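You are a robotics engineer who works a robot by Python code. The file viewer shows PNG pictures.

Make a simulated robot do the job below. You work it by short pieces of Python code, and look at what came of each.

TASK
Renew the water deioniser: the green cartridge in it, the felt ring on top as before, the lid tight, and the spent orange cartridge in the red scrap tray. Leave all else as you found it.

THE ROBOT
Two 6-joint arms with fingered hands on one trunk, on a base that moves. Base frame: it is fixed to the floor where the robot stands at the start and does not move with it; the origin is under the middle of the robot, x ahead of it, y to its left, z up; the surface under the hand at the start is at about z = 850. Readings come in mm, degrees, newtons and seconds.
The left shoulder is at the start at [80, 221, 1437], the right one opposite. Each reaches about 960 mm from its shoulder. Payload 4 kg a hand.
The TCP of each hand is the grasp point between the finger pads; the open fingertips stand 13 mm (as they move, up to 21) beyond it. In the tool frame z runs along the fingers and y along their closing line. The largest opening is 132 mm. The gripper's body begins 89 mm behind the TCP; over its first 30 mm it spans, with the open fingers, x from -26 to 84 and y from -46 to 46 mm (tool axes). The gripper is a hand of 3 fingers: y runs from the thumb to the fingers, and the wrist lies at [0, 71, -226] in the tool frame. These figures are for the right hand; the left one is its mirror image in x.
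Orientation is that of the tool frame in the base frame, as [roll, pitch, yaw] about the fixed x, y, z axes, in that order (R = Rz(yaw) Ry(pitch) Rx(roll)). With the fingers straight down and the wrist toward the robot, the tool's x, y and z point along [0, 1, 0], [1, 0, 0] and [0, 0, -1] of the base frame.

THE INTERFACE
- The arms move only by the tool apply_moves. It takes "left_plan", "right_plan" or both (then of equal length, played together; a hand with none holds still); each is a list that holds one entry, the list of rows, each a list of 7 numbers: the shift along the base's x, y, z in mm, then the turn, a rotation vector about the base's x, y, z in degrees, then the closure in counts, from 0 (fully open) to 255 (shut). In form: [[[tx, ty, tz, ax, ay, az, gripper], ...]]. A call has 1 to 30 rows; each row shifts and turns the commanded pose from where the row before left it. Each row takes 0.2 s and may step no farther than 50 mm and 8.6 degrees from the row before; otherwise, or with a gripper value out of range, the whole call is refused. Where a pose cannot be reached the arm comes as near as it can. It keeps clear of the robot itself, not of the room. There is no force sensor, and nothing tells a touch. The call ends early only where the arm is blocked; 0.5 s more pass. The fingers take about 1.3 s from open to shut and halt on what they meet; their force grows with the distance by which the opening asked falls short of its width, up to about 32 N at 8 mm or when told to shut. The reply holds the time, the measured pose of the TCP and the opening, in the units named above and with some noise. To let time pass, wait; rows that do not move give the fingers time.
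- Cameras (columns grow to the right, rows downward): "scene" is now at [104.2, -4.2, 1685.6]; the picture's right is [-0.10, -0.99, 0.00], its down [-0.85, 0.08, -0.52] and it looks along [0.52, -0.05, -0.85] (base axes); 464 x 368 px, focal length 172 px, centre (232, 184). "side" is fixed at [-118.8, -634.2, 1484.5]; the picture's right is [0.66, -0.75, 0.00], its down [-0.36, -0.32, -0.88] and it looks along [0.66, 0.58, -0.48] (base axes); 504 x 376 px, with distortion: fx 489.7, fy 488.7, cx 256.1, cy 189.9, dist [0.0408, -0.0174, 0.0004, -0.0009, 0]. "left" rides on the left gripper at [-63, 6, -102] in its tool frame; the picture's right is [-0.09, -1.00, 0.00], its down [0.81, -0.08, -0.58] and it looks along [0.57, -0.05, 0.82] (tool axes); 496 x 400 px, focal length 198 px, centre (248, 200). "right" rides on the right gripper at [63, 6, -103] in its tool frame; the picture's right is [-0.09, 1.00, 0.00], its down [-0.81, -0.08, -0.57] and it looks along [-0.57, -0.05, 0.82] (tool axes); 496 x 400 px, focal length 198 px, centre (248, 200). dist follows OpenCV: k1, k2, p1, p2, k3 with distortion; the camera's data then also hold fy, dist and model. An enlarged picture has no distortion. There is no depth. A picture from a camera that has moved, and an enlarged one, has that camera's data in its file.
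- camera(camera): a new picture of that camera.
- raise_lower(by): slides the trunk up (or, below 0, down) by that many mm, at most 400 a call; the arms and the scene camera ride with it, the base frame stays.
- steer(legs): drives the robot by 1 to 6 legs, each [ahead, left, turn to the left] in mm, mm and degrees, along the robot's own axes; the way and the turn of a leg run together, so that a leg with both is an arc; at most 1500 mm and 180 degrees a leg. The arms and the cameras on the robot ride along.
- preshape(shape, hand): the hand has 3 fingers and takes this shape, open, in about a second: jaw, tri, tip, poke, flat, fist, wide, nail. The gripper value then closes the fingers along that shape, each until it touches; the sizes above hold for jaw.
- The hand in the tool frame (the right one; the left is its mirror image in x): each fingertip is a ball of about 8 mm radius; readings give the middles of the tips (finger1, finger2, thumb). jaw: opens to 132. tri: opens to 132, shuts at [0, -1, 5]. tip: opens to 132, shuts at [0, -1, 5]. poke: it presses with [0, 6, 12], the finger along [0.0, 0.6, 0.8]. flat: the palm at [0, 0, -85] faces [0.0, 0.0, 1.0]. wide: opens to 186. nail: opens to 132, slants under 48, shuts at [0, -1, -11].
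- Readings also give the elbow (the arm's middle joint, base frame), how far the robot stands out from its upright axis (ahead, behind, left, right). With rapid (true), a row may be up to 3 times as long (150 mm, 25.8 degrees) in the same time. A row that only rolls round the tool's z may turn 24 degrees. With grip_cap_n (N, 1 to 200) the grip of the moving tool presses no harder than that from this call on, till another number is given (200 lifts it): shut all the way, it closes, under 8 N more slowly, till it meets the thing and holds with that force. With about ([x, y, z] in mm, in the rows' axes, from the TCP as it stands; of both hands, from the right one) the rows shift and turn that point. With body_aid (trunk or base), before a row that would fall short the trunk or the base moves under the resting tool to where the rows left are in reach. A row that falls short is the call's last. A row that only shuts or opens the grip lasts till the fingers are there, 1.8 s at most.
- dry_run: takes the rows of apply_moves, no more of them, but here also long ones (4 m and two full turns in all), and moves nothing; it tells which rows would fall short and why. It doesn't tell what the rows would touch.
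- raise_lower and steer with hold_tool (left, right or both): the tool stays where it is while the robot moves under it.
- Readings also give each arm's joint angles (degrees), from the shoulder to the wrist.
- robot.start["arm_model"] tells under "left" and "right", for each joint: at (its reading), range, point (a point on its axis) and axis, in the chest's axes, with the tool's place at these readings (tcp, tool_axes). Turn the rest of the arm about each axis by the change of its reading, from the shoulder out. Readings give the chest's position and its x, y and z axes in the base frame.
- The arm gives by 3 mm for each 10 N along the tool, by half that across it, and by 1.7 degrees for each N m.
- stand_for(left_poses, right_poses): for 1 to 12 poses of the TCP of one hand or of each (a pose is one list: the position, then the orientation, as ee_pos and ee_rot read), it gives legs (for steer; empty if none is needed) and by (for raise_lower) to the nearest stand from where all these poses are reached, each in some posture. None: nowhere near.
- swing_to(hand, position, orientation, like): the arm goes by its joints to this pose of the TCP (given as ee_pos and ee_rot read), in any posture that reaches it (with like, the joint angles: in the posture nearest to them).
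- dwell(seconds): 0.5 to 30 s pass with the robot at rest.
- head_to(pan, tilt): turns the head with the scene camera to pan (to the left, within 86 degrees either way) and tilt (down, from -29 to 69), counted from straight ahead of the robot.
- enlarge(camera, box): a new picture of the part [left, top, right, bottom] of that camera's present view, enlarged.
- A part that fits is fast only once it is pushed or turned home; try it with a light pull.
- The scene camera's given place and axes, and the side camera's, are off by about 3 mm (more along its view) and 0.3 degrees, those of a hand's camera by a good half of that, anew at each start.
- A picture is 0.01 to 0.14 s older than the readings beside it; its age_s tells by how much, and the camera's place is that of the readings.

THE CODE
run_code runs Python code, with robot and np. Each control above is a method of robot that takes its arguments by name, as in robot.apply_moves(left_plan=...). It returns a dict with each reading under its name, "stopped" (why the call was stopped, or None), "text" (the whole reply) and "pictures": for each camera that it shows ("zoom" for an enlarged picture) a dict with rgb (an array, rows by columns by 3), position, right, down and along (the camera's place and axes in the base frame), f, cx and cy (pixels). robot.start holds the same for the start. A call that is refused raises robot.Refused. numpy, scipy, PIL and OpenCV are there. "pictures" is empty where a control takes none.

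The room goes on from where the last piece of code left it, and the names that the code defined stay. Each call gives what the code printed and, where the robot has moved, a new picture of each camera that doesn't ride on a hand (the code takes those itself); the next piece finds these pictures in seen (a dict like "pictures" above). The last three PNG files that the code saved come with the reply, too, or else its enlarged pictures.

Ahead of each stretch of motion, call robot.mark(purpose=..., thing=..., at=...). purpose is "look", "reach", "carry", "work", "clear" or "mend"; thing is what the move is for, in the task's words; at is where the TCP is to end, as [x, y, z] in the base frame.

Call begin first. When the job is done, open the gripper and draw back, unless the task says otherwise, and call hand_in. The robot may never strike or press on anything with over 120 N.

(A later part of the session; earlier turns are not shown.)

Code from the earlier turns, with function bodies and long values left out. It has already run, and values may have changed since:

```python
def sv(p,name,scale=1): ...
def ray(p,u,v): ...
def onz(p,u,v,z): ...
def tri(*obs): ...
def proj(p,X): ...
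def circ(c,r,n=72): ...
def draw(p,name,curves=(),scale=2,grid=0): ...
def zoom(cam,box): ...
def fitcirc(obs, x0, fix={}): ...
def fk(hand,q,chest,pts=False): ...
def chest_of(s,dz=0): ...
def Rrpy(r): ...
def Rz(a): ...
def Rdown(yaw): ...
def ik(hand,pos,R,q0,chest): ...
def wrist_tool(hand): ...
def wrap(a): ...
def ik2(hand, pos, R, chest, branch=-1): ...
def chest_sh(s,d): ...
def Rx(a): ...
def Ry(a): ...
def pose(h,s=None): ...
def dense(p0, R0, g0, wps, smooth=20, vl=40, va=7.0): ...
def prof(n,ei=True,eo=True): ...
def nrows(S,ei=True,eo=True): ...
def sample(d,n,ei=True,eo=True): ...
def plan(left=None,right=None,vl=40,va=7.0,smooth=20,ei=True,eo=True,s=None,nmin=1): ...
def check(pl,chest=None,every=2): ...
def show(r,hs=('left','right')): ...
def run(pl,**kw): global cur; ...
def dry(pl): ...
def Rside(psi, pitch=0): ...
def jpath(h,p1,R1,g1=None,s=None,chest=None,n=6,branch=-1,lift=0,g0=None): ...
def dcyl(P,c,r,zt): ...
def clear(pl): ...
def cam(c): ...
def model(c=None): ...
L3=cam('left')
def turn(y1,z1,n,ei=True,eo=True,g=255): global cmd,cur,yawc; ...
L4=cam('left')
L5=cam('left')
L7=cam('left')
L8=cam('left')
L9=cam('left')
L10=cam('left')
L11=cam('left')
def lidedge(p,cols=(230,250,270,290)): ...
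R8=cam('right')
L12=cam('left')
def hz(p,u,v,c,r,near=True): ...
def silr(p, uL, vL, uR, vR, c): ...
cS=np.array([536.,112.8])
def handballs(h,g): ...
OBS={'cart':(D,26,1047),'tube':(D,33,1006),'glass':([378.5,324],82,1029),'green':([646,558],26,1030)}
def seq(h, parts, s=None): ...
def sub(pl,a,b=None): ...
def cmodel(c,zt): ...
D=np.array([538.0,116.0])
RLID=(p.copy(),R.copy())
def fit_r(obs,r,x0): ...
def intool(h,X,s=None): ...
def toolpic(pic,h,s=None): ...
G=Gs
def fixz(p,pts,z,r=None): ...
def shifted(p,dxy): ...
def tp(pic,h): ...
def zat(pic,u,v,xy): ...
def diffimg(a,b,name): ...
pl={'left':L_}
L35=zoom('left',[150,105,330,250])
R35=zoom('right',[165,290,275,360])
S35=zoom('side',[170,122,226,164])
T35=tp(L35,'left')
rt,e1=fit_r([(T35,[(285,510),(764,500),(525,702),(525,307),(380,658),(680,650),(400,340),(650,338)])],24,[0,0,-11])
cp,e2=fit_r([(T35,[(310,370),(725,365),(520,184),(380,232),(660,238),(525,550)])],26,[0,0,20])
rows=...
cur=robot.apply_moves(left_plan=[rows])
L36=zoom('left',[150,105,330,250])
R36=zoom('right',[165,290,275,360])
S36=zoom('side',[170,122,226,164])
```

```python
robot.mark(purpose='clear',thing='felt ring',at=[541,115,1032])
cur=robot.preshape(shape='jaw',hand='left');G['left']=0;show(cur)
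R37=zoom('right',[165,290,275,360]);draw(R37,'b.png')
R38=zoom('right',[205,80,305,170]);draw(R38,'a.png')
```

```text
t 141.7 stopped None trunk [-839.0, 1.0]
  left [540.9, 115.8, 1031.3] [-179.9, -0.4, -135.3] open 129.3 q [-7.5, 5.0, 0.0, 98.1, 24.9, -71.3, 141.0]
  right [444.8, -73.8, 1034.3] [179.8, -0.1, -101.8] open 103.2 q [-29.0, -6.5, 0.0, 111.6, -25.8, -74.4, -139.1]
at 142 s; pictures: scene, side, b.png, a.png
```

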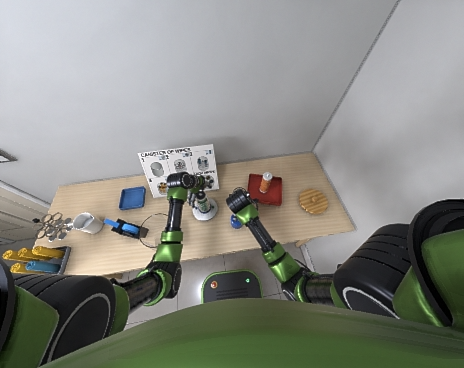

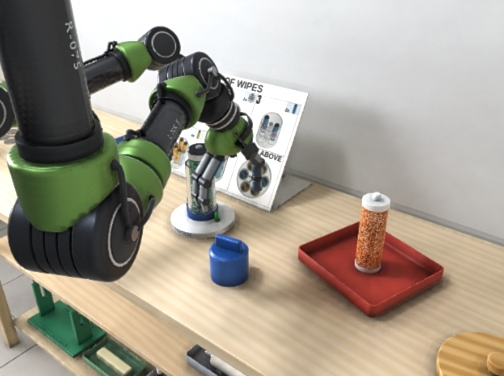

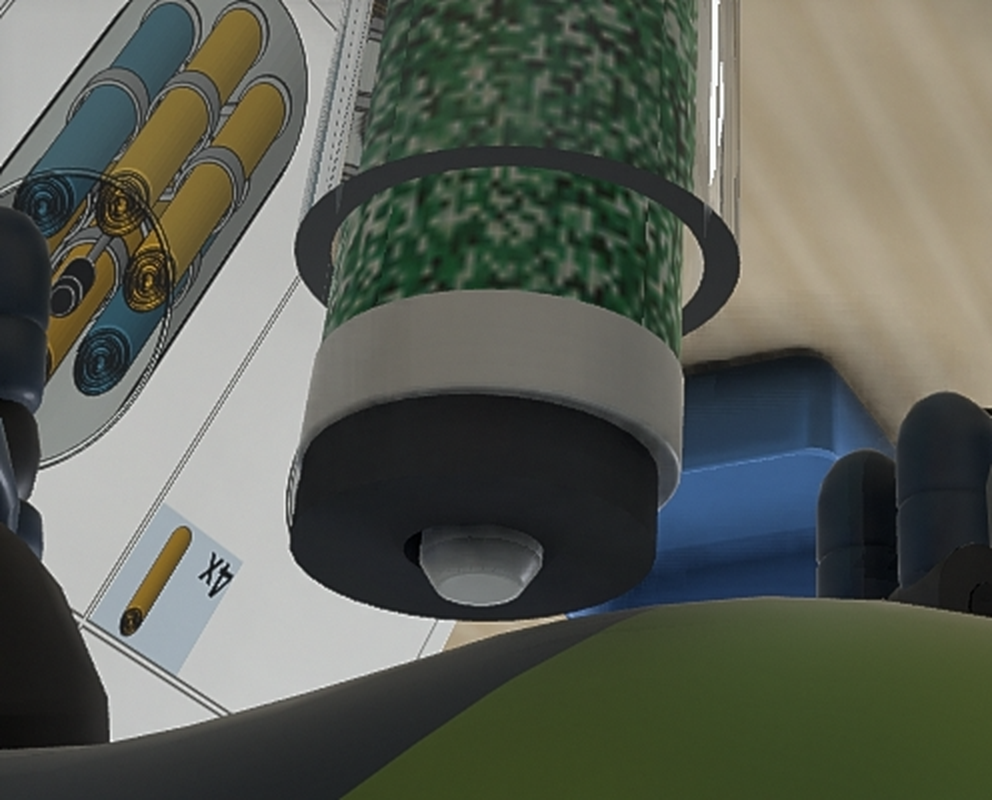

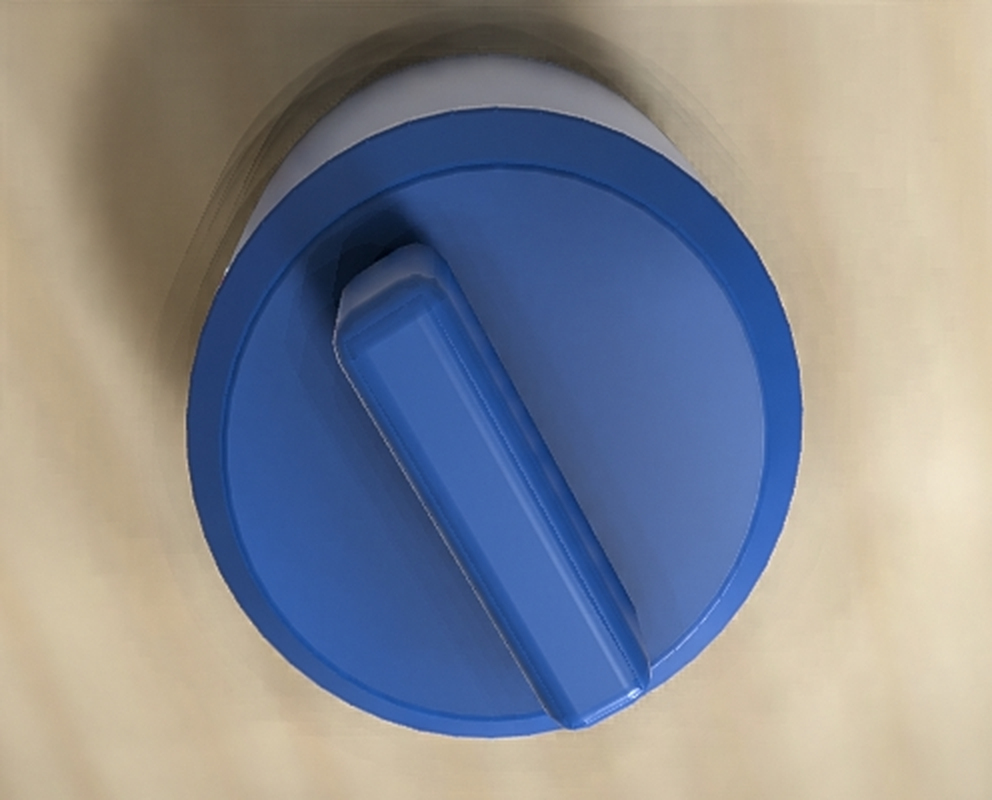

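```python
held,e=fit_r([(tp(R8,'right'),[(354,408),(665,405),(505,281),(400,322),(620,322),(400,497),(620,492)])],39.3,[0,0,-20]);print('held lid',held,e)
now,e=fit_r([(tp(R38,'right'),[(186,420),(802,415),(497,106),(490,738),(270,205),(720,198),(270,645),(720,640)])],39.3,[0,0,120]);print('lid now',now,e)
pR,RR=pose('right');pR=np.array([444.2,-72.9,1034.8]);Lc=pR+RR@now;print('lid',Lc)
tR=Lc-Rdown(275)@np.array([held[0],held[1],0]);tR[2]=886.0;print(tR, RLID[0])
DL=np.array([537.8,117.2])
L_=seq('left',[([([522,117,1030],Rside(14,60),0),([520,117,985],Rside(5,20),20),([*DL,938],Rside(5,0),35)],None,dict(vl=30,va=7,smooth=25))])
n=len(L_[0])
R_=seq('right',[([([tR[0],tR[1],965],Rdown(275),55),(tR,Rdown(275),55)],n,dict(vl=25,smooth=20))])
pl={'left':L_,'right':R_};OBS['cart']=(D,26,1047);check({'left':L_},every=3);clear(pl)
t=robot.dry_run(left_plan=[L_[0]],right_plan=[R_[0]])['text'];print(t)
```

```text
held lid [ -0.7   3.5 -23.5] [-0.2  0.   0.7 -0.2 -0.4  0.2 -0. ]
lid now [  0.2   7.7 126.2] [-0.1 -0.3 -0.1 -0.2  0.2  0.1  0.   0.4]
lid [436.1 -71.6 908.6]
[439.7 -72.  886. ] [438.7 -71.8 886.1]
left 18 rows
   0 [ 540.9  115.8 1031.3] W [ 492.1  167.4 1256.8] [ -7.4   5.5   0.   97.4  25.1 -71.3 140.9] 0.0 31
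   3 [ 536.4  116.1 1031. ] W [ 468.4  160.8 1253. ] [ -8.8   2.    0.  100.9  25.1 -68.8 131.8] 0.0 40
   6 [ 527.3  116.7 1030.4] W [ 421.1  155.9 1237.9] [-10.8  -5.1   0.  106.1  26.8 -62.9 111.5] 0.0 41
   9 [ 521.6  117.  1019.8] W [ 367.6  158.2 1194.5] [-12.3 -13.3   0.  106.5  32.1 -47.8  87.9] 0.0 40
   12 [520.5 117.  997.1] W [ 319.1  163.4 1111.9] [-13.5 -18.2   0.   96.5  61.  -25.   43.4] 0.0 48
   15 [528.6 117.1 962.3] W [ 301.4  168.1 1002.8] [-13.4 -12.7   0.   71.4 134.  -31.1 -44.8] 0.0 30
   18 [537.8 117.2 938. ] W [306.9 167.9 938. ] [-13.2  -2.3   0.   46.3 150.9 -49.9 -70.2] 0.0 13
left {'tube': (22, 18), 'glass': (28, 18), 'lid': (81, 16), 'orange': (292, 7), 'cart': (29, 18), 'table': (25, 18), 'sign': (132, 18)}
right {'tube': (137, 17), 'glass': (269, 18), 'lid': (9, 16), 'orange': (188, 1), 'cart': (144, 13), 'table': (21, 18), 'sign': (185, 18)}
hands 79 13
every row is in reach
left fingertips at the last pose, as now bent (base frame): [[537.0, 187.0, 950.0], [537.0, 187.0, 926.0], [548.0, 46.0, 939.0]]
right fingertips at the last pose, as now bent (base frame): [[381.0, -88.0, 880.0], [379.0, -64.0, 881.0], [498.0, -66.0, 882.0]]
at 142 s; pictures: scene, side
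```

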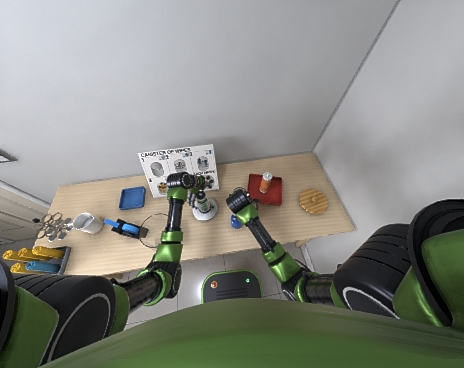

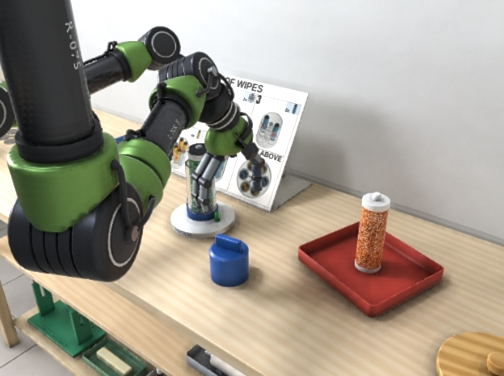

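```python
robot.mark(purpose='reach',thing='lid (right hand) and deioniser tube (left hand)',at=list(map(float,tR)))
run(pl,grip_cap_n=200)
L37=cam('left');draw(L37,'a.png',model([537.8,117.2])[3:]+[circ([537.8,117.2,1005.4],33)])
R39=cam('right');draw(R39,'b.png')
```

```text
t 146.0 stopped None trunk [-839.0, 1.0]
  left [537.2, 117.7, 937.8] [-5.3, 89.6, -0.1] open 114.7 q [-13.3, -2.5, 0.0, 46.4, 151.4, -50.2, -70.9]
  right [437.4, -70.8, 886.9] [180.0, 0.0, -85.3] open 103.2 q [-26.7, -7.2, 0.0, 87.2, -20.4, -43.9, -147.9]
at 146 s; pictures: scene, side, a.png, b.png
```

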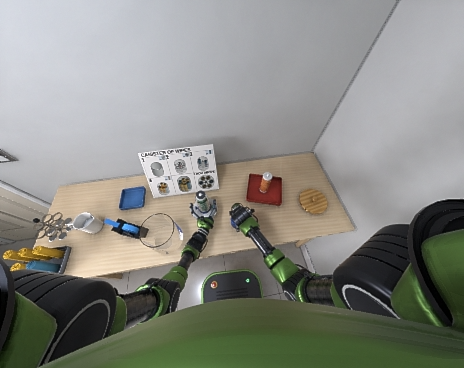

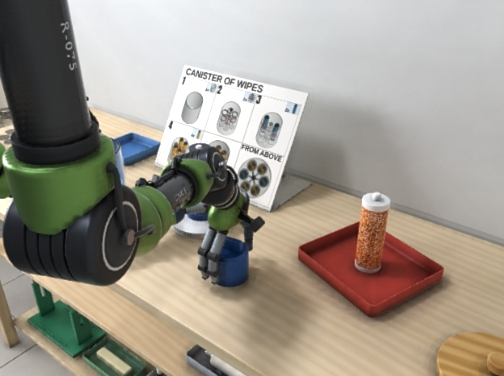

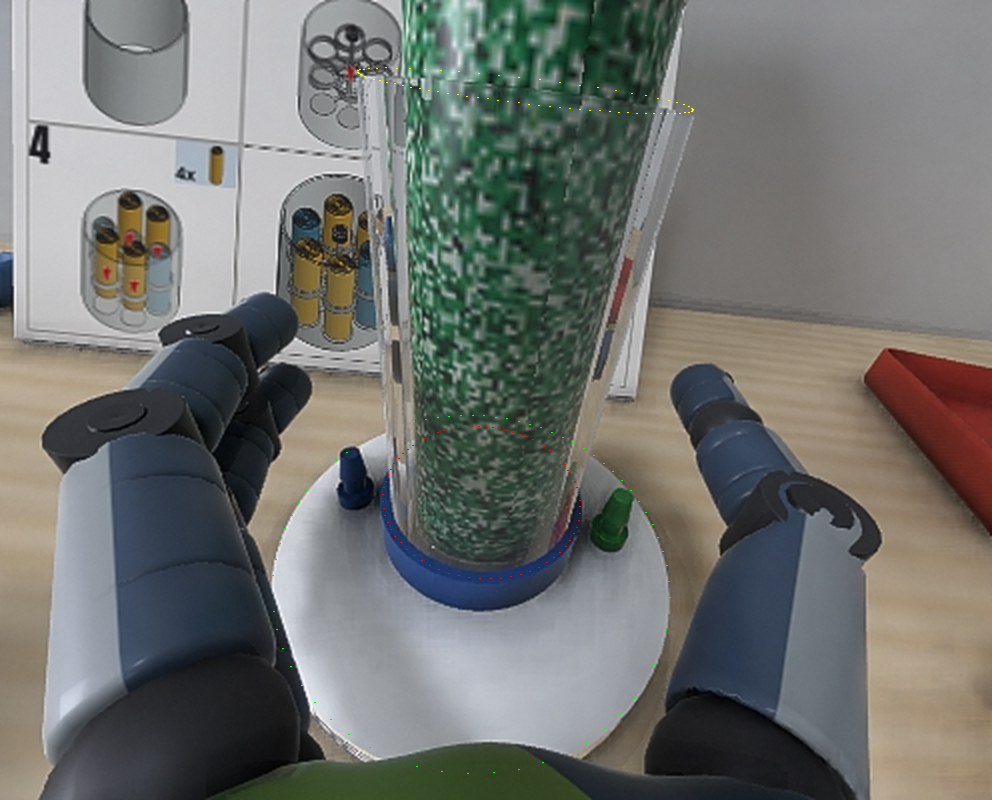

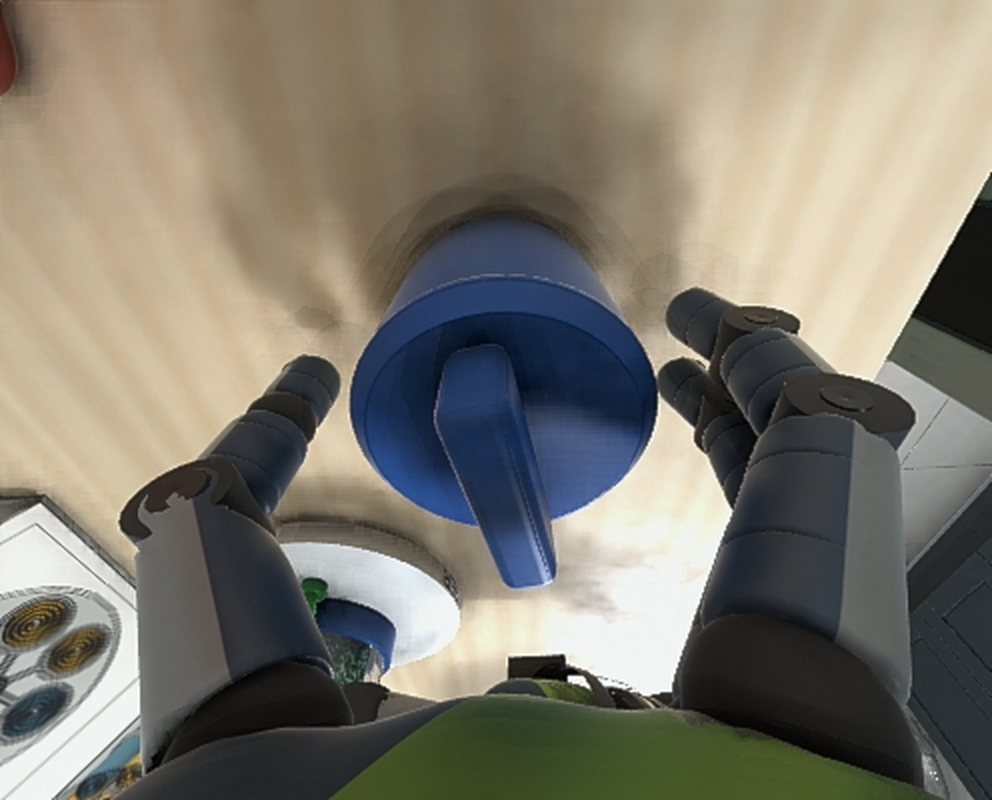

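```python
cur=robot.apply_moves(left_plan=[[[0,0,0,0,0,0,255]]],right_plan=[[[0,0,0,0,0,0,255]]],grip_cap_n=200);G={'left':255,'right':255};show(cur);print(cur['left_fingertips'],cur['right_fingertips'])
L38=cam('left');draw(L38,'a.png',[circ([537.8,117.2,1005.4],33)])
R40=cam('right');draw(R40,'b.png')
```

```text
t 148.9 stopped None trunk [-839.0, 1.0]
  left [538.4, 116.0, 938.3] [-19.2, 89.8, -14.0] open 58.5 q [-13.5, -2.5, 0.0, 46.4, 151.8, -49.9, -71.1]
  right [437.7, -71.0, 886.6] [180.0, 0.0, -85.3] open 68.3 q [-26.7, -7.2, 0.0, 87.2, -20.4, -43.9, -147.9]
[[-11.3, 36.5, 4.5], [12.0, 37.2, 4.5], [0.0, -37.8, 3.3]] [[11.4, 44.6, 5.2], [-11.6, 45.2, 5.1], [0.0, -40.9, 2.9]]
at 149 s; pictures: scene, side, a.png, b.png
```

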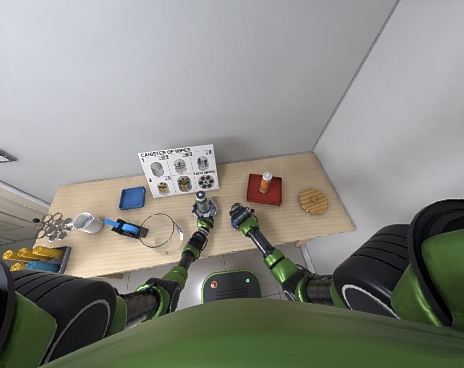

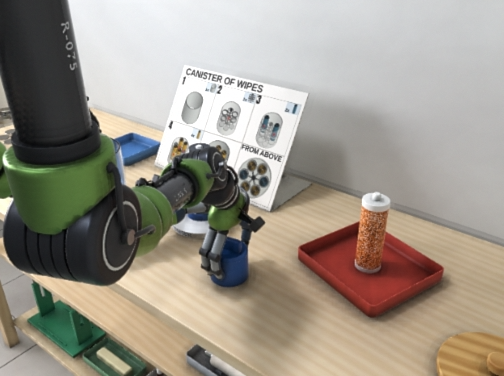

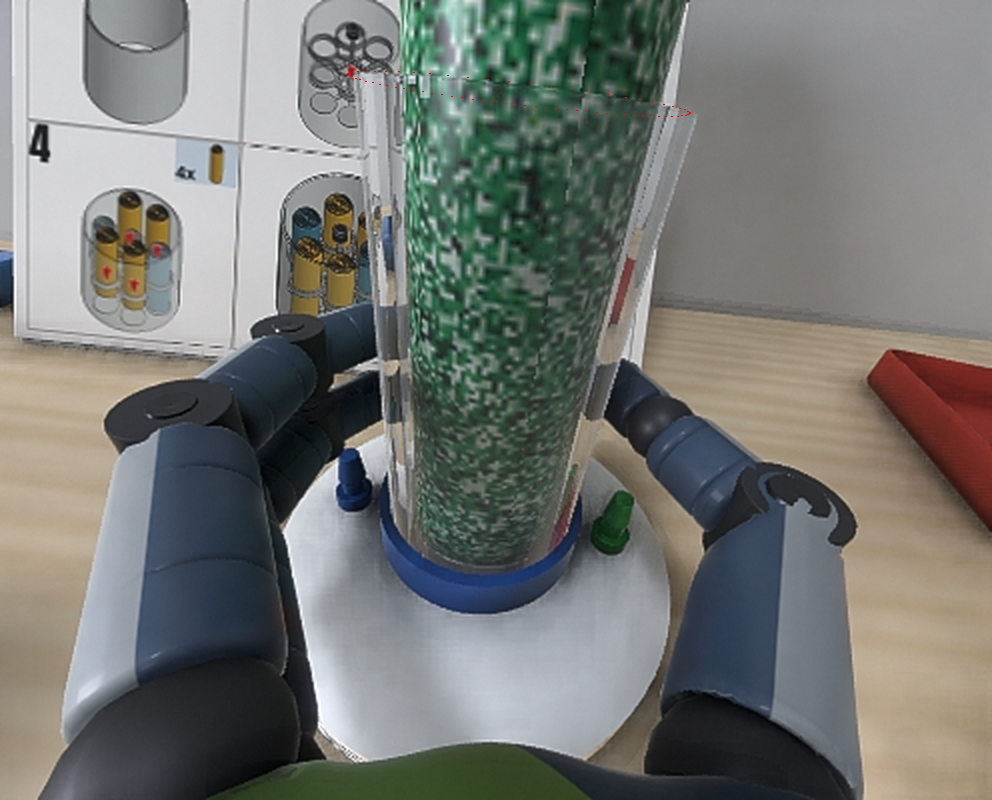

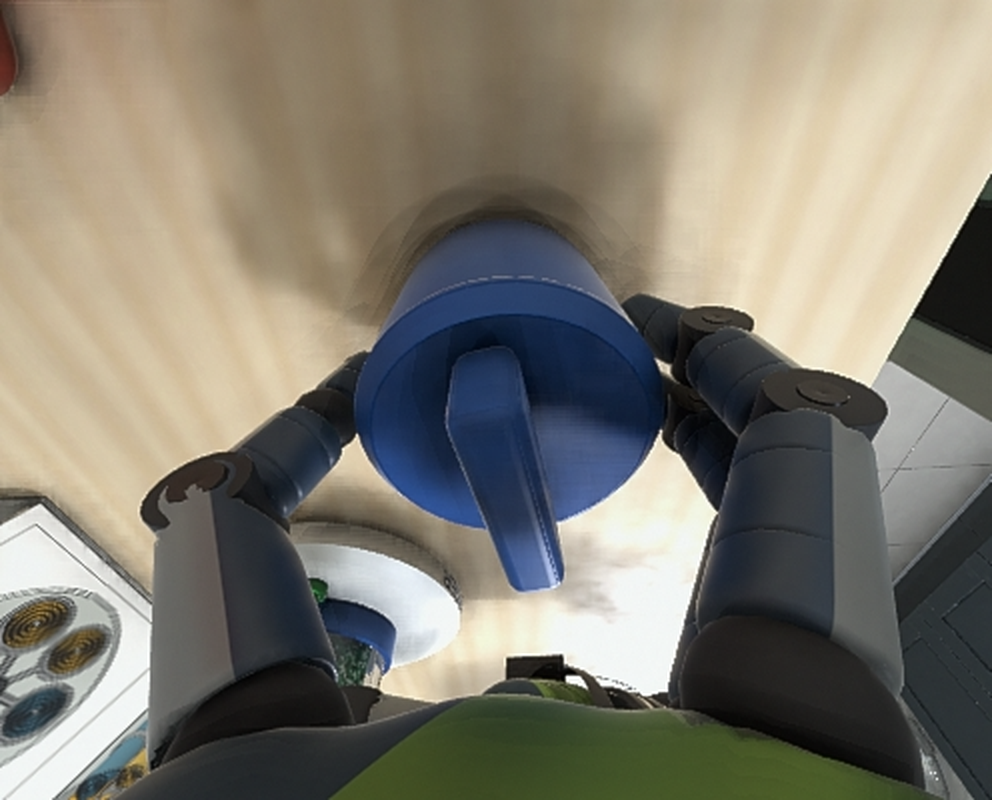

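```python
robot.mark(purpose='carry',thing='lid onto the deioniser',at=[540,118.3,1036])
pR,RR=pose('right');TL=np.array([540.,118.3])
R_=seq('right',[([(pR+[0,0,90],None,255),([490,15,1100],Rdown(283),255),([*TL,1112],Rdown(297),255),([*TL,1085],Rdown(297),255)],None,dict(vl=32,smooth=10,eo=False)),([([*TL,1049],Rdown(297),255)],4,dict(vl=15,ei=False))])
pl={'right':R_};print(np.c_[R_[1]-[0,0,36.5],np.hypot(*(R_[1][:,:2]-TL).T)][7:]);check(pl,every=3)
t=robot.dry_run(right_plan=[R_[0]])['text'];print(t)
```

```text
[[ 463.7  -28.2 1001.5  165.2]
 [ 473.7  -11.7 1025.1  145.9]
 [ 483.8    4.8 1048.8  126.6]
 [ 495.7   26.9 1064.6  101.5]
 [ 509.    54.2 1068.1   71.2]
 [ 522.2   81.5 1071.2   40.8]
 [ 535.5  108.9 1073.5   10.4]
 [ 540.   118.3 1048.5    0. ]
 [ 540.   118.3 1036.5    0. ]
 [ 540.   118.3 1024.5    0. ]
 [ 540.   118.3 1016.5    0. ]
 [ 540.   118.3 1012.5    0. ]]
right 18 rows
   0 [437.7 -71.  886.6] W [ 367.2  -76.8 1112.2] [ -26.8   -6.8    0.    86.6  -20.4  -43.9 -147.7] 0.0 24
   3 [437.7 -71.  932.4] W [ 367.2  -76.8 1158. ] [ -26.8   -8.3    0.    95.9  -18.1  -51.3 -151.2] 0.0 21
   6 [ 453.7  -44.7 1014.3] W [ 383.5  -53.6 1239.9] [ -29.    -4.9    0.   106.1  -15.4  -64.3 -156.2] 0.0 16
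   9 [ 483.8    4.8 1085.3] W [ 414.6   -9.9 1310.9] [ -32.3    4.5    0.   107.8  -13.4  -74.6 -160.6] 0.0 11
   12 [ 522.2   81.5 1107.7] W [ 456.6   55.  1333.3] [ -36.3   15.9    0.    96.7   -9.5  -73.8 -166.3] 0.0 6
   15 [ 540.   118.3 1073. ] W [ 477.    86.2 1298.6] [ -37.8   20.     0.    84.7   -7.6  -65.6 -168.6] 0.0 3
   18 [ 540.   118.3 1049. ] W [ 477.    86.2 1274.6] [ -37.8   19.6    0.    81.4   -7.8  -61.8 -168. ] 0.0 4
every row is in reach
right fingertips at the last pose, as now bent (base frame): [[507.0, 88.0, 1044.0], [495.0, 108.0, 1044.0], [577.0, 137.0, 1046.0]]
at 149 s; pictures: scene, side
```

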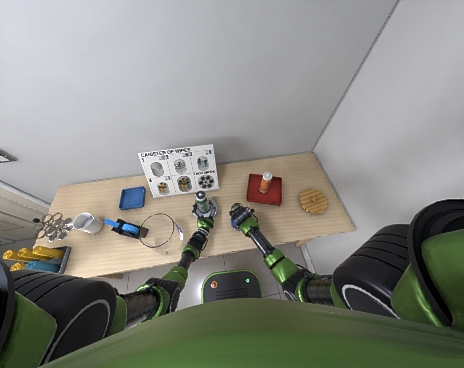

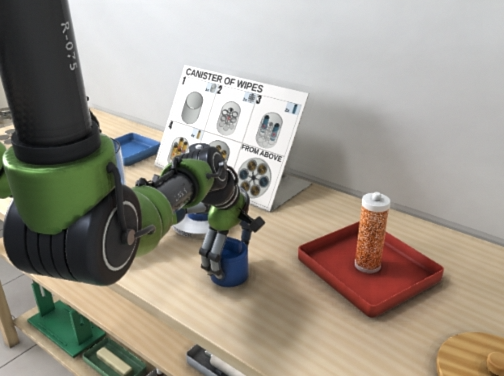

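```python
R_=seq('right',[([(pR+[0,0,90],None,255),([490,15,1100],Rdown(283),255),([*TL,1106],Rdown(297),255)],None,dict(vl=32,smooth=16)),([([*TL,1049],Rdown(297),255)],6,dict(vl=17))])
pl={'right':R_};print(np.c_[R_[1]-[0,0,36.5],np.hypot(*(R_[1][:,:2]-TL).T)][9:])
run(pl)
L39=zoom('left',[150,0,390,120]);draw(L39,'a.png')
S39=zoom('side',[165,125,235,178]);draw(S39,'b.png')
```

```text
warning right needs 7 rows, has 6
[[ 482.6    3.  1045.6  128.8]
 [ 494.4   24.5 1062.   104.3]
 [ 507.5   51.1 1065.6   74.7]
 [ 520.5   78.  1067.2   44.8]
 [ 530.2   98.1 1068.3   22.4]
 [ 536.7  111.6 1069.1    7.5]
 [ 540.   118.3 1069.5    0. ]
 [ 540.   118.3 1064.8    0. ]
 [ 540.   118.3 1055.3    0. ]
 [ 540.   118.3 1041.     0. ]
 [ 540.   118.3 1026.8    0. ]
 [ 540.   118.3 1017.2    0. ]
 [ 540.   118.3 1012.5    0. ]]
t 153.8 stopped None trunk [-839.0, 1.0]
  right [541.6, 118.5, 1047.2] [-179.9, 0.1, -62.7] open 68.3 q [-37.8, 19.0, 0.0, 82.5, -7.6, -62.1, -168.3]
at 154 s; pictures: scene, side, a.png, b.png
```

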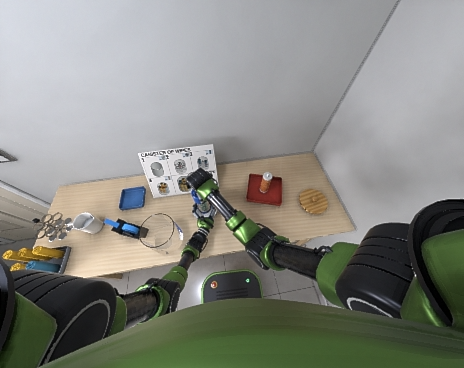

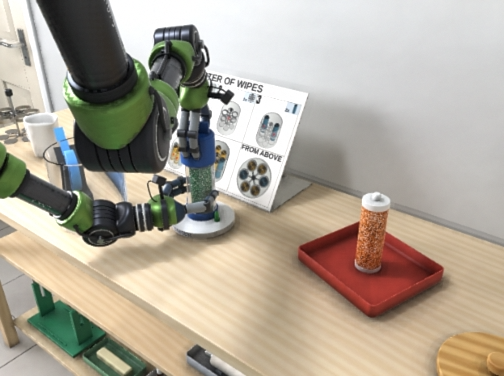

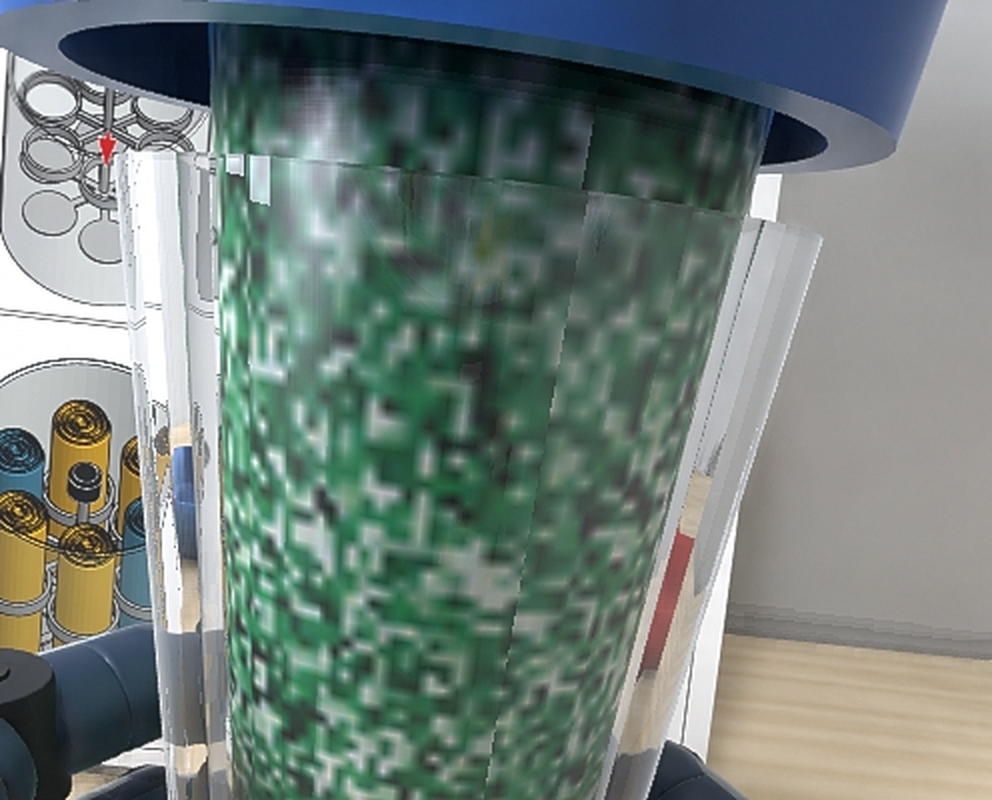

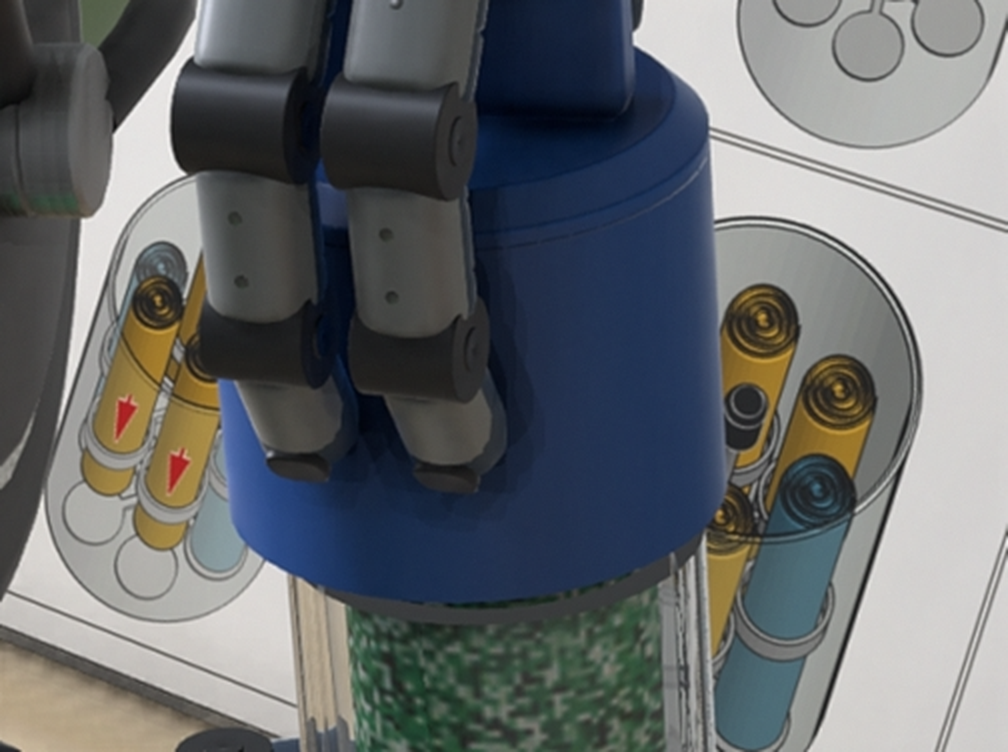

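```python
def bearing(p,uvL,uvR):
    a=[]
    for u,v in (uvL,uvR):
        o,d=ray(p,u/2,v/2);a.append(np.arctan2(d[1],d[0]))
    return o,(a[0]+a[1])/2,abs(a[0]-a[1])/2
o,b1,h1=bearing(L39,(113,157),(823,238));o,b2,h2=bearing(L39,(59,46),(828,147))
d1=32.7/np.sin(h1);print('tube dist',d1,np.degrees(b1),'lid inner: bearing',np.degrees(b2),'r if same dist',d1*np.sin(h2),'lateral',d1*(b2-b1))
os_,b3,h3=bearing(S39,(288,590),(707,570));os_,b4,h4=bearing(S39,(231,515),(726,480))
d3=np.linalg.norm(cS-os_[:2]);print('side',np.degrees(b3),d3*np.sin(h3),d3*np.sin(h4),'lateral',d3*(b4-b3))
A=np.array([[-np.sin(b1),np.cos(b1)],[-np.sin(b3),np.cos(b3)]]);off=np.linalg.solve(A,[d1*(b2-b1),d3*(b4-b3)]);print('lid - tube',off)
ct_=o[:2]+d1*np.array([np.cos(b1),np.sin(b1)])
print('rim z',hz(L39,480,174,ct_,32.7),'lid bottom z',hz(L39,480,17,ct_+off,39.2),hz(L39,480,40,ct_+off,33.6))
print('lid tilt (side): top',silr(S39,220,400,710,130,cS))
```

```text
tube dist 99.94466028571806 1.987297821691419 lid inner: bearing 3.5712233083091167 r if same dist 33.514794842452424 lateral 2.762941634152141
side 48.76136143928434 32.85637001136314 38.597844420669055 lateral 2.129606624337542
lid - tube [-0.4  2.7]
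rim z [ 503.6  114.2 1005.2] lid bottom z [ 496.8  115.  1011.2] [ 502.5  115.1 1011.3]
lid tilt (side): top (np.float64(38.67), np.float64(2.27))
at 154 s; pictures: none, as the robot has not moved
```

```python
rows=[[0.4,-2.7,-1.5,0,0,0,255],[0,0,-2.5,0,0,0,255],[0,0,-3.5,0,0,0,255],[0,0,-3.5,0,0,0,255],[0,0,-2,0,0,0,255]]
cur=robot.apply_moves(right_plan=[rows]);show(cur)
L40=cam('left');print(lidedge(L40));draw(L40,'a.png')
S40=zoom('side',[165,125,235,178]);draw(S40,'b.png')
```

```text
t 155.0 stopped None trunk [-839.0, 1.0]
  left [538.2, 116.2, 938.2] [-19.2, 89.8, -14.0] open 58.9 q [-13.6, -2.6, 0.0, 46.6, 151.9, -49.9, -71.2]
  right [541.0, 115.4, 1036.3] [179.9, 0.0, -62.8] open 68.2 q [-37.5, 18.8, 0.0, 80.8, -7.5, -60.4, -168.3]
Traceback (most recent call last):
  File "code84", line 4, in <module>
    L40=cam('left');print(lidedge(L40));draw(L40,'a.png')
                          ~~~~~~~^^^^^
  File "code32", line 8, in lidedge
    i=np.where(b>15)[0].max(); out.append(i+(b[i]-15)/(b[i]-b[i+1]))
                                                            ~^^^^^
IndexError: index 130 is out of bounds for axis 0 with size 130
at 155 s; pictures: scene, side
```

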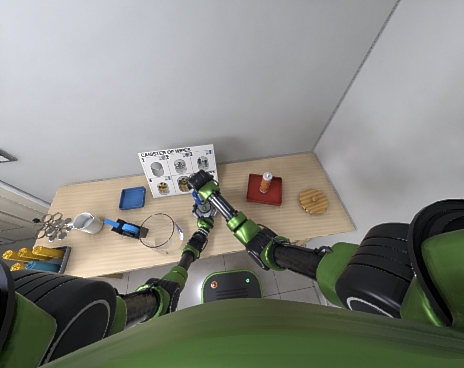

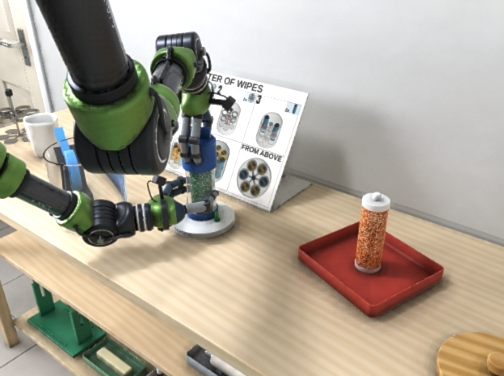

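```python
def lidedge(p,cols=(230,250,270,290)):
    a=np.asarray(p['rgb']).astype(float);out=[]
    for c in cols:
        b=(a[:135,c-4:c+5,2]-a[:135,c-4:c+5,1]).mean(1);th=0.5*np.median(b[10:30])
        i=20
        while b[i+1]>th:i+=1
        out.append(i+(b[i]-th)/(b[i]-b[i+1]))
    return round(float(np.mean(out)),2)
for n,p in zip((0,85,339,474,556,646,799,896,1021),(L3,L4,L5,L7,L8,L9,L10,L11,L12)): print(n,lidedge(p))
L40=cam('left');print('now',lidedge(L40));draw(L40,'a.png')
S40=zoom('side',[158,122,242,185]);draw(S40,'b.png')
```

```text
0 106.43
85 103.69
339 95.41
474 90.88
556 87.88
646 84.63
799 78.98
896 75.32
1021 71.19
now 69.39
at 155 s; pictures: a.png, b.png
```

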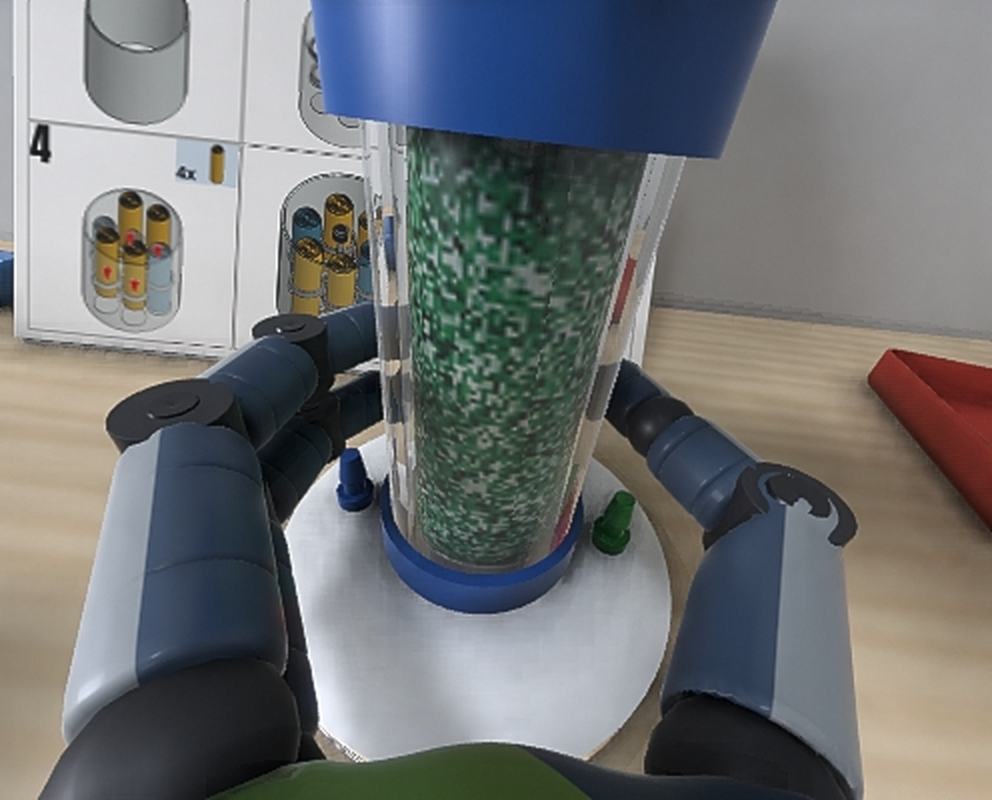

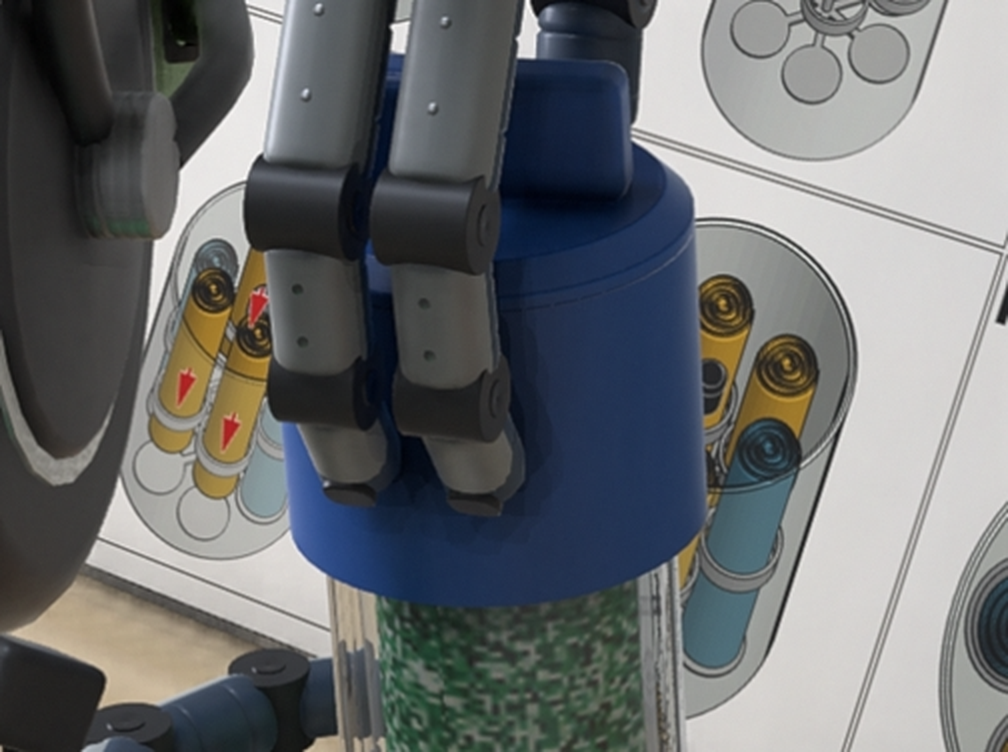

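```python
robot.mark(purpose='work',thing='screw the lid on',at=[538,116,1032])
cmd=np.array([541.2,115.7,1034.8]);yawc=297.2;ct=np.array([0,2.8,0]);D=(cmd+Rdown(yawc)@ct)[:2];print(D)
turn(200,1033.6,12,eo=False)
print(lidedge(cam('left')))
```

```text
[538.7 114.4]
t 158.0 stopped None trunk [-839.0, 1.0]
  left [538.1, 116.4, 938.3] [-19.2, 89.8, -14.0] open 58.9 q [-13.6, -2.5, 0.0, 46.5, 151.9, -49.9, -71.2]
  right [539.5, 114.1, 1036.2] [179.7, 0.5, -159.6] open 68.3 q [-42.8, 34.7, 0.0, 55.4, -37.7, -103.9, -72.2]
cmd [ 539.7  111.8 1033.6] 200.0 err [-0.2  2.3  2.6]
73.07
at 158 s; pictures: scene, side
```

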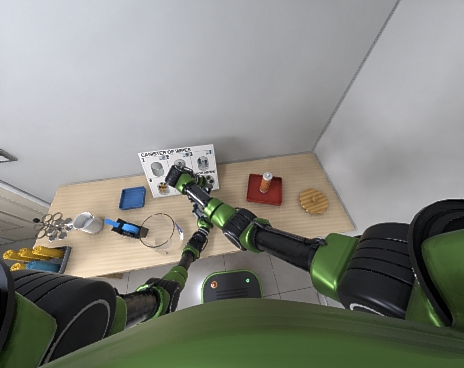

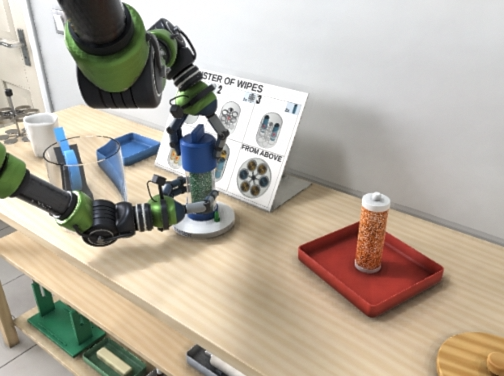

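```python
D=np.array([538.7,115.8])
turn(-43,1032,29,ei=False,eo=False)
print(lidedge(cam('left')))
R41=cam('right');draw(R41,'a.png')
def regrip(y1,z1,relax):
    global cmd,yawc,cur
    tgt=np.array([*D,z1])-Rdown(y1)@ct;d=tgt-cmd;tot=y1-yawc-8
    n=int(np.ceil((tot-14)/23.5))+1;w=np.ones(n);w[0]=0.75;w[-1]=0.65;a=w/w.sum()*tot
    while a.max()>23.8: n+=1;w=np.ones(n);w[0]=0.75;w[-1]=0.65;a=w/w.sum()*tot
    rows=([[0,0,float(relax),0,0,0,255]] if relax else [])+[[0,0,0,0,0,0,62],[float(d[0]),float(d[1]),float(d[2]-relax),0,0,8,62]]+[[0,0,0,0,0,float(x),62] for x in a]+[[0,0,0,0,0,0,255]]
    t=robot.dry_run(right_plan=[rows])['text'];assert 'every row' in t,t
    cur=robot.apply_moves(right_plan=[rows]);cmd=tgt;yawc=y1;show(cur,['right']);print('err',np.array(cur['right_ee_pos'])-cmd,cur['right_fingertips'])
```

```text
t 164.4 stopped None trunk [-839.0, 1.0]
  left [536.5, 116.6, 938.9] [-0.1, 89.7, 4.8] open 58.9 q [-13.2, -2.6, 0.0, 46.6, 151.1, -50.1, -70.7]
  right [541.3, 117.1, 1031.6] [179.9, -0.2, -43.0] open 67.1 q [-35.0, 18.8, 0.0, 80.3, 8.6, -59.9, 166.2]
cmd [ 540.6  117.8 1032. ] -43.0 err [ 0.7 -0.7 -0.4]
81.88
at 164 s; pictures: scene, side, a.png
```

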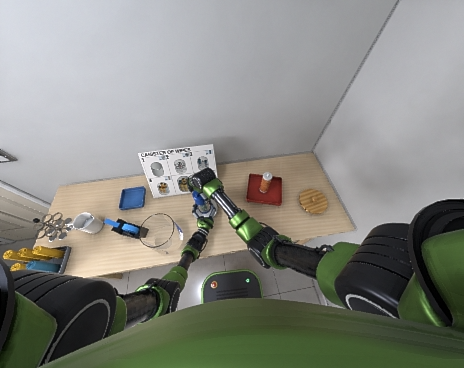

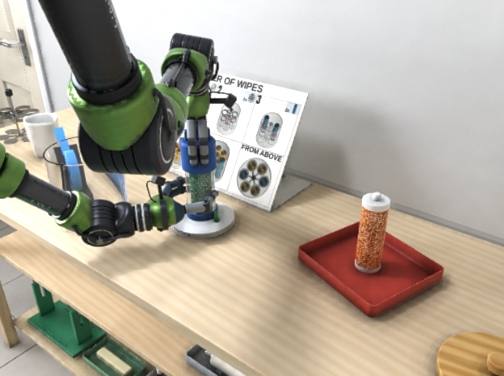

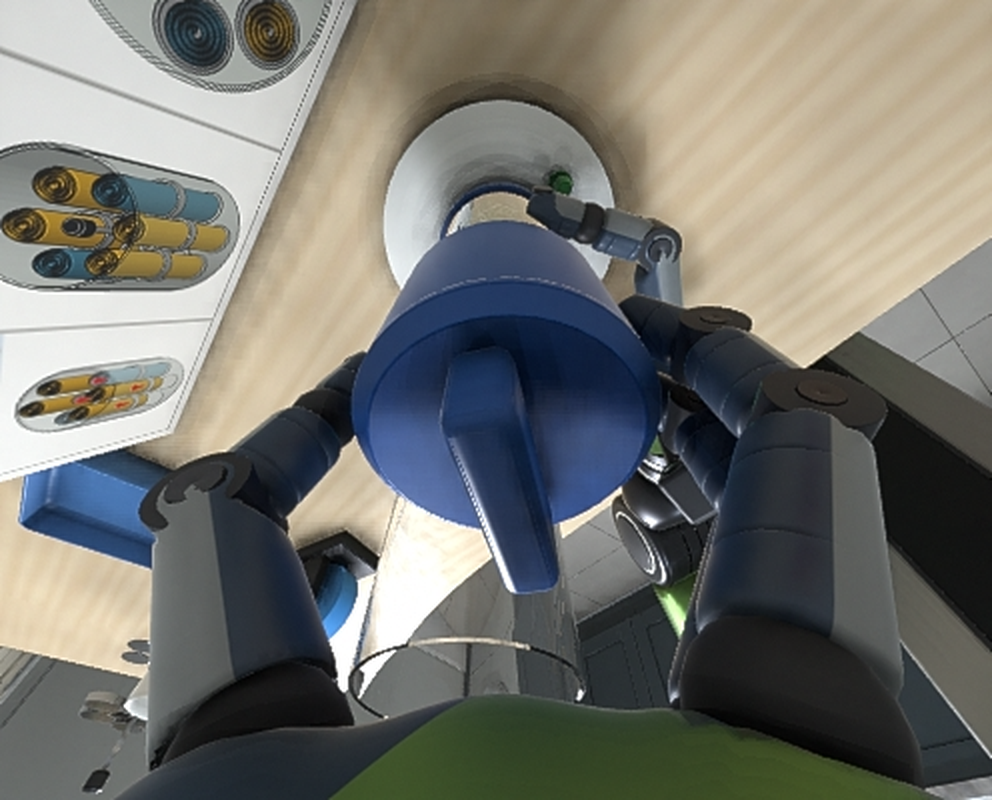

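```python
ct=np.array([0,2.0,0]);D=np.array([539.,115.8])
robot.mark(purpose='reach',thing='lid (new grip for the next stroke)',at=[540,117,1035])
regrip(297,1035,0)
Ra=cam('right')
robot.mark(purpose='work',thing='screw the lid on',at=[540,117,1031])
turn(205,1033.6,11,ei=False,eo=False)
turn(-43,1031.2,29,ei=False,eo=False)
print(lidedge(cam('left')))
Rb=cam('right');draw(Ra,'a.png',scale=1);draw(Rb,'b.png',scale=1)
```

```text
t 171.9 stopped None trunk [-839.0, 1.0]
  right [541.3, 118.3, 1034.4] [179.9, 0.3, -62.8] open 67.9 q [-37.5, 18.7, 0.0, 80.6, -7.4, -60.0, -168.2]
err [ 0.5  1.6 -0.6] [[12.4, 44.3, 4.8], [-12.4, 45.6, 4.3], [0.5, -40.9, 2.9]]
t 174.7 stopped None trunk [-839.0, 1.0]
  left [536.5, 116.7, 938.9] [-0.1, 89.7, 4.8] open 58.9 q [-13.3, -2.6, 0.0, 46.6, 151.2, -50.1, -70.8]
  right [538.5, 113.8, 1033.7] [179.9, -0.3, -154.7] open 67.8 q [-43.0, 34.0, 0.0, 56.2, -38.7, -101.6, -76.5]
cmd [ 539.8  114.  1033.6] 205.0 err [-1.3 -0.2  0.1]
t 181.0 stopped None trunk [-839.0, 1.0]
  left [536.5, 116.7, 938.9] [-0.1, 89.7, 4.9] open 58.8 q [-13.3, -2.6, 0.0, 46.6, 151.3, -50.1, -70.8]
  right [540.1, 117.0, 1031.8] [-180.0, 0.3, -42.5] open 67.4 q [-34.7, 18.7, 0.0, 80.1, 9.7, -59.8, 165.3]
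cmd [ 540.4  117.3 1031.2] -43.0 err [-0.3 -0.3  0.6]
93.48
at 181 s; pictures: scene, side, a.png, b.png
```

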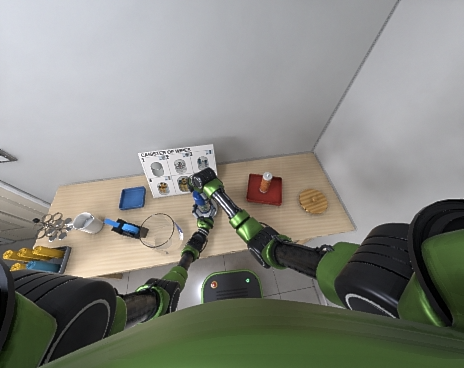

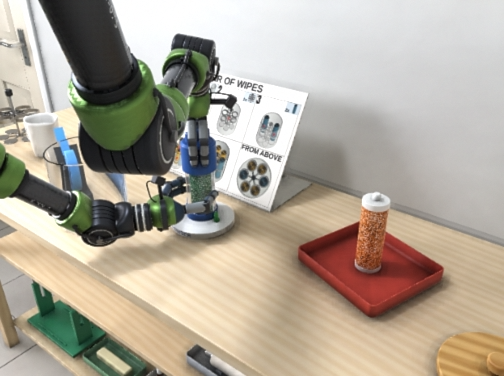

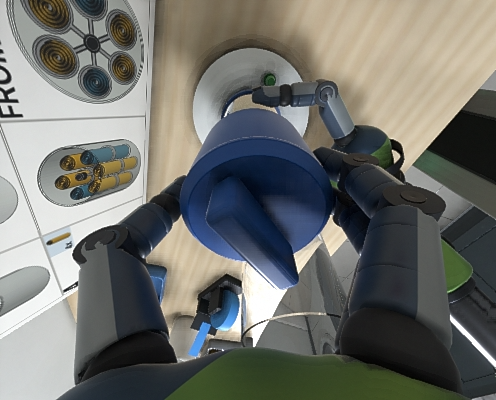

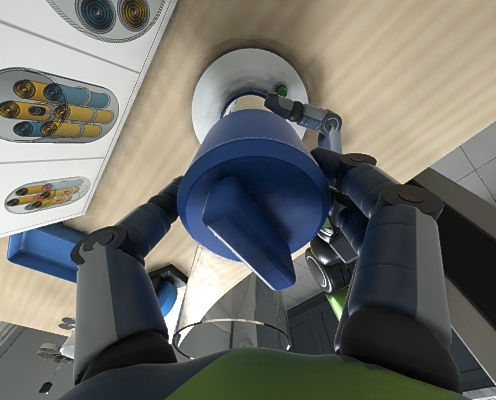

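```python
robot.mark(purpose='reach',thing='lid (new grip for the next stroke)',at=[540,117,1035])
regrip(297,1035,0)
Ra=cam('right')
robot.mark(purpose='work',thing='screw the lid on',at=[540,117,1031])
turn(205,1033.6,11,ei=False,eo=False)
turn(-43,1031.2,29,ei=False,eo=False)
print(lidedge(cam('left')))
Rb=cam('right');draw(Ra,'a.png',scale=1);draw(Rb,'b.png',scale=1)
```

```text
t 187.7 stopped None trunk [-839.0, 1.0]
  right [540.4, 117.1, 1035.0] [-180.0, 0.1, -63.0] open 67.8 q [-37.5, 18.5, 0.0, 80.9, -7.6, -60.0, -168.1]
err [-0.4  0.4  0. ] [[11.5, 44.0, 5.9], [-12.4, 45.4, 4.9], [-0.7, -40.7, 2.6]]
t 190.5 stopped None trunk [-839.0, 1.0]
  left [536.5, 116.7, 938.9] [-0.1, 89.7, 4.9] open 58.8 q [-13.4, -2.6, 0.0, 46.5, 151.3, -50.1, -70.8]
  right [537.8, 114.1, 1033.1] [179.9, 0.0, -154.6] open 67.9 q [-43.0, 33.8, 0.0, 56.7, -38.6, -101.5, -76.6]
cmd [ 539.8  114.  1033.6] 205.0 err [-2.   0.1 -0.5]
t 196.8 stopped None trunk [-839.0, 1.0]
  left [536.5, 116.5, 938.9] [-0.1, 89.7, 4.7] open 58.8 q [-13.1, -2.7, 0.0, 46.8, 150.8, -50.2, -70.4]
  right [539.0, 115.9, 1032.3] [179.9, 0.1, -42.6] open 67.3 q [-34.8, 18.6, 0.0, 80.4, 9.4, -60.0, 165.6]
cmd [ 540.4  117.3 1031.2] -43.0 err [-1.4 -1.4  1.1]
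105.09
at 197 s; pictures: scene, side, a.png, b.png
```

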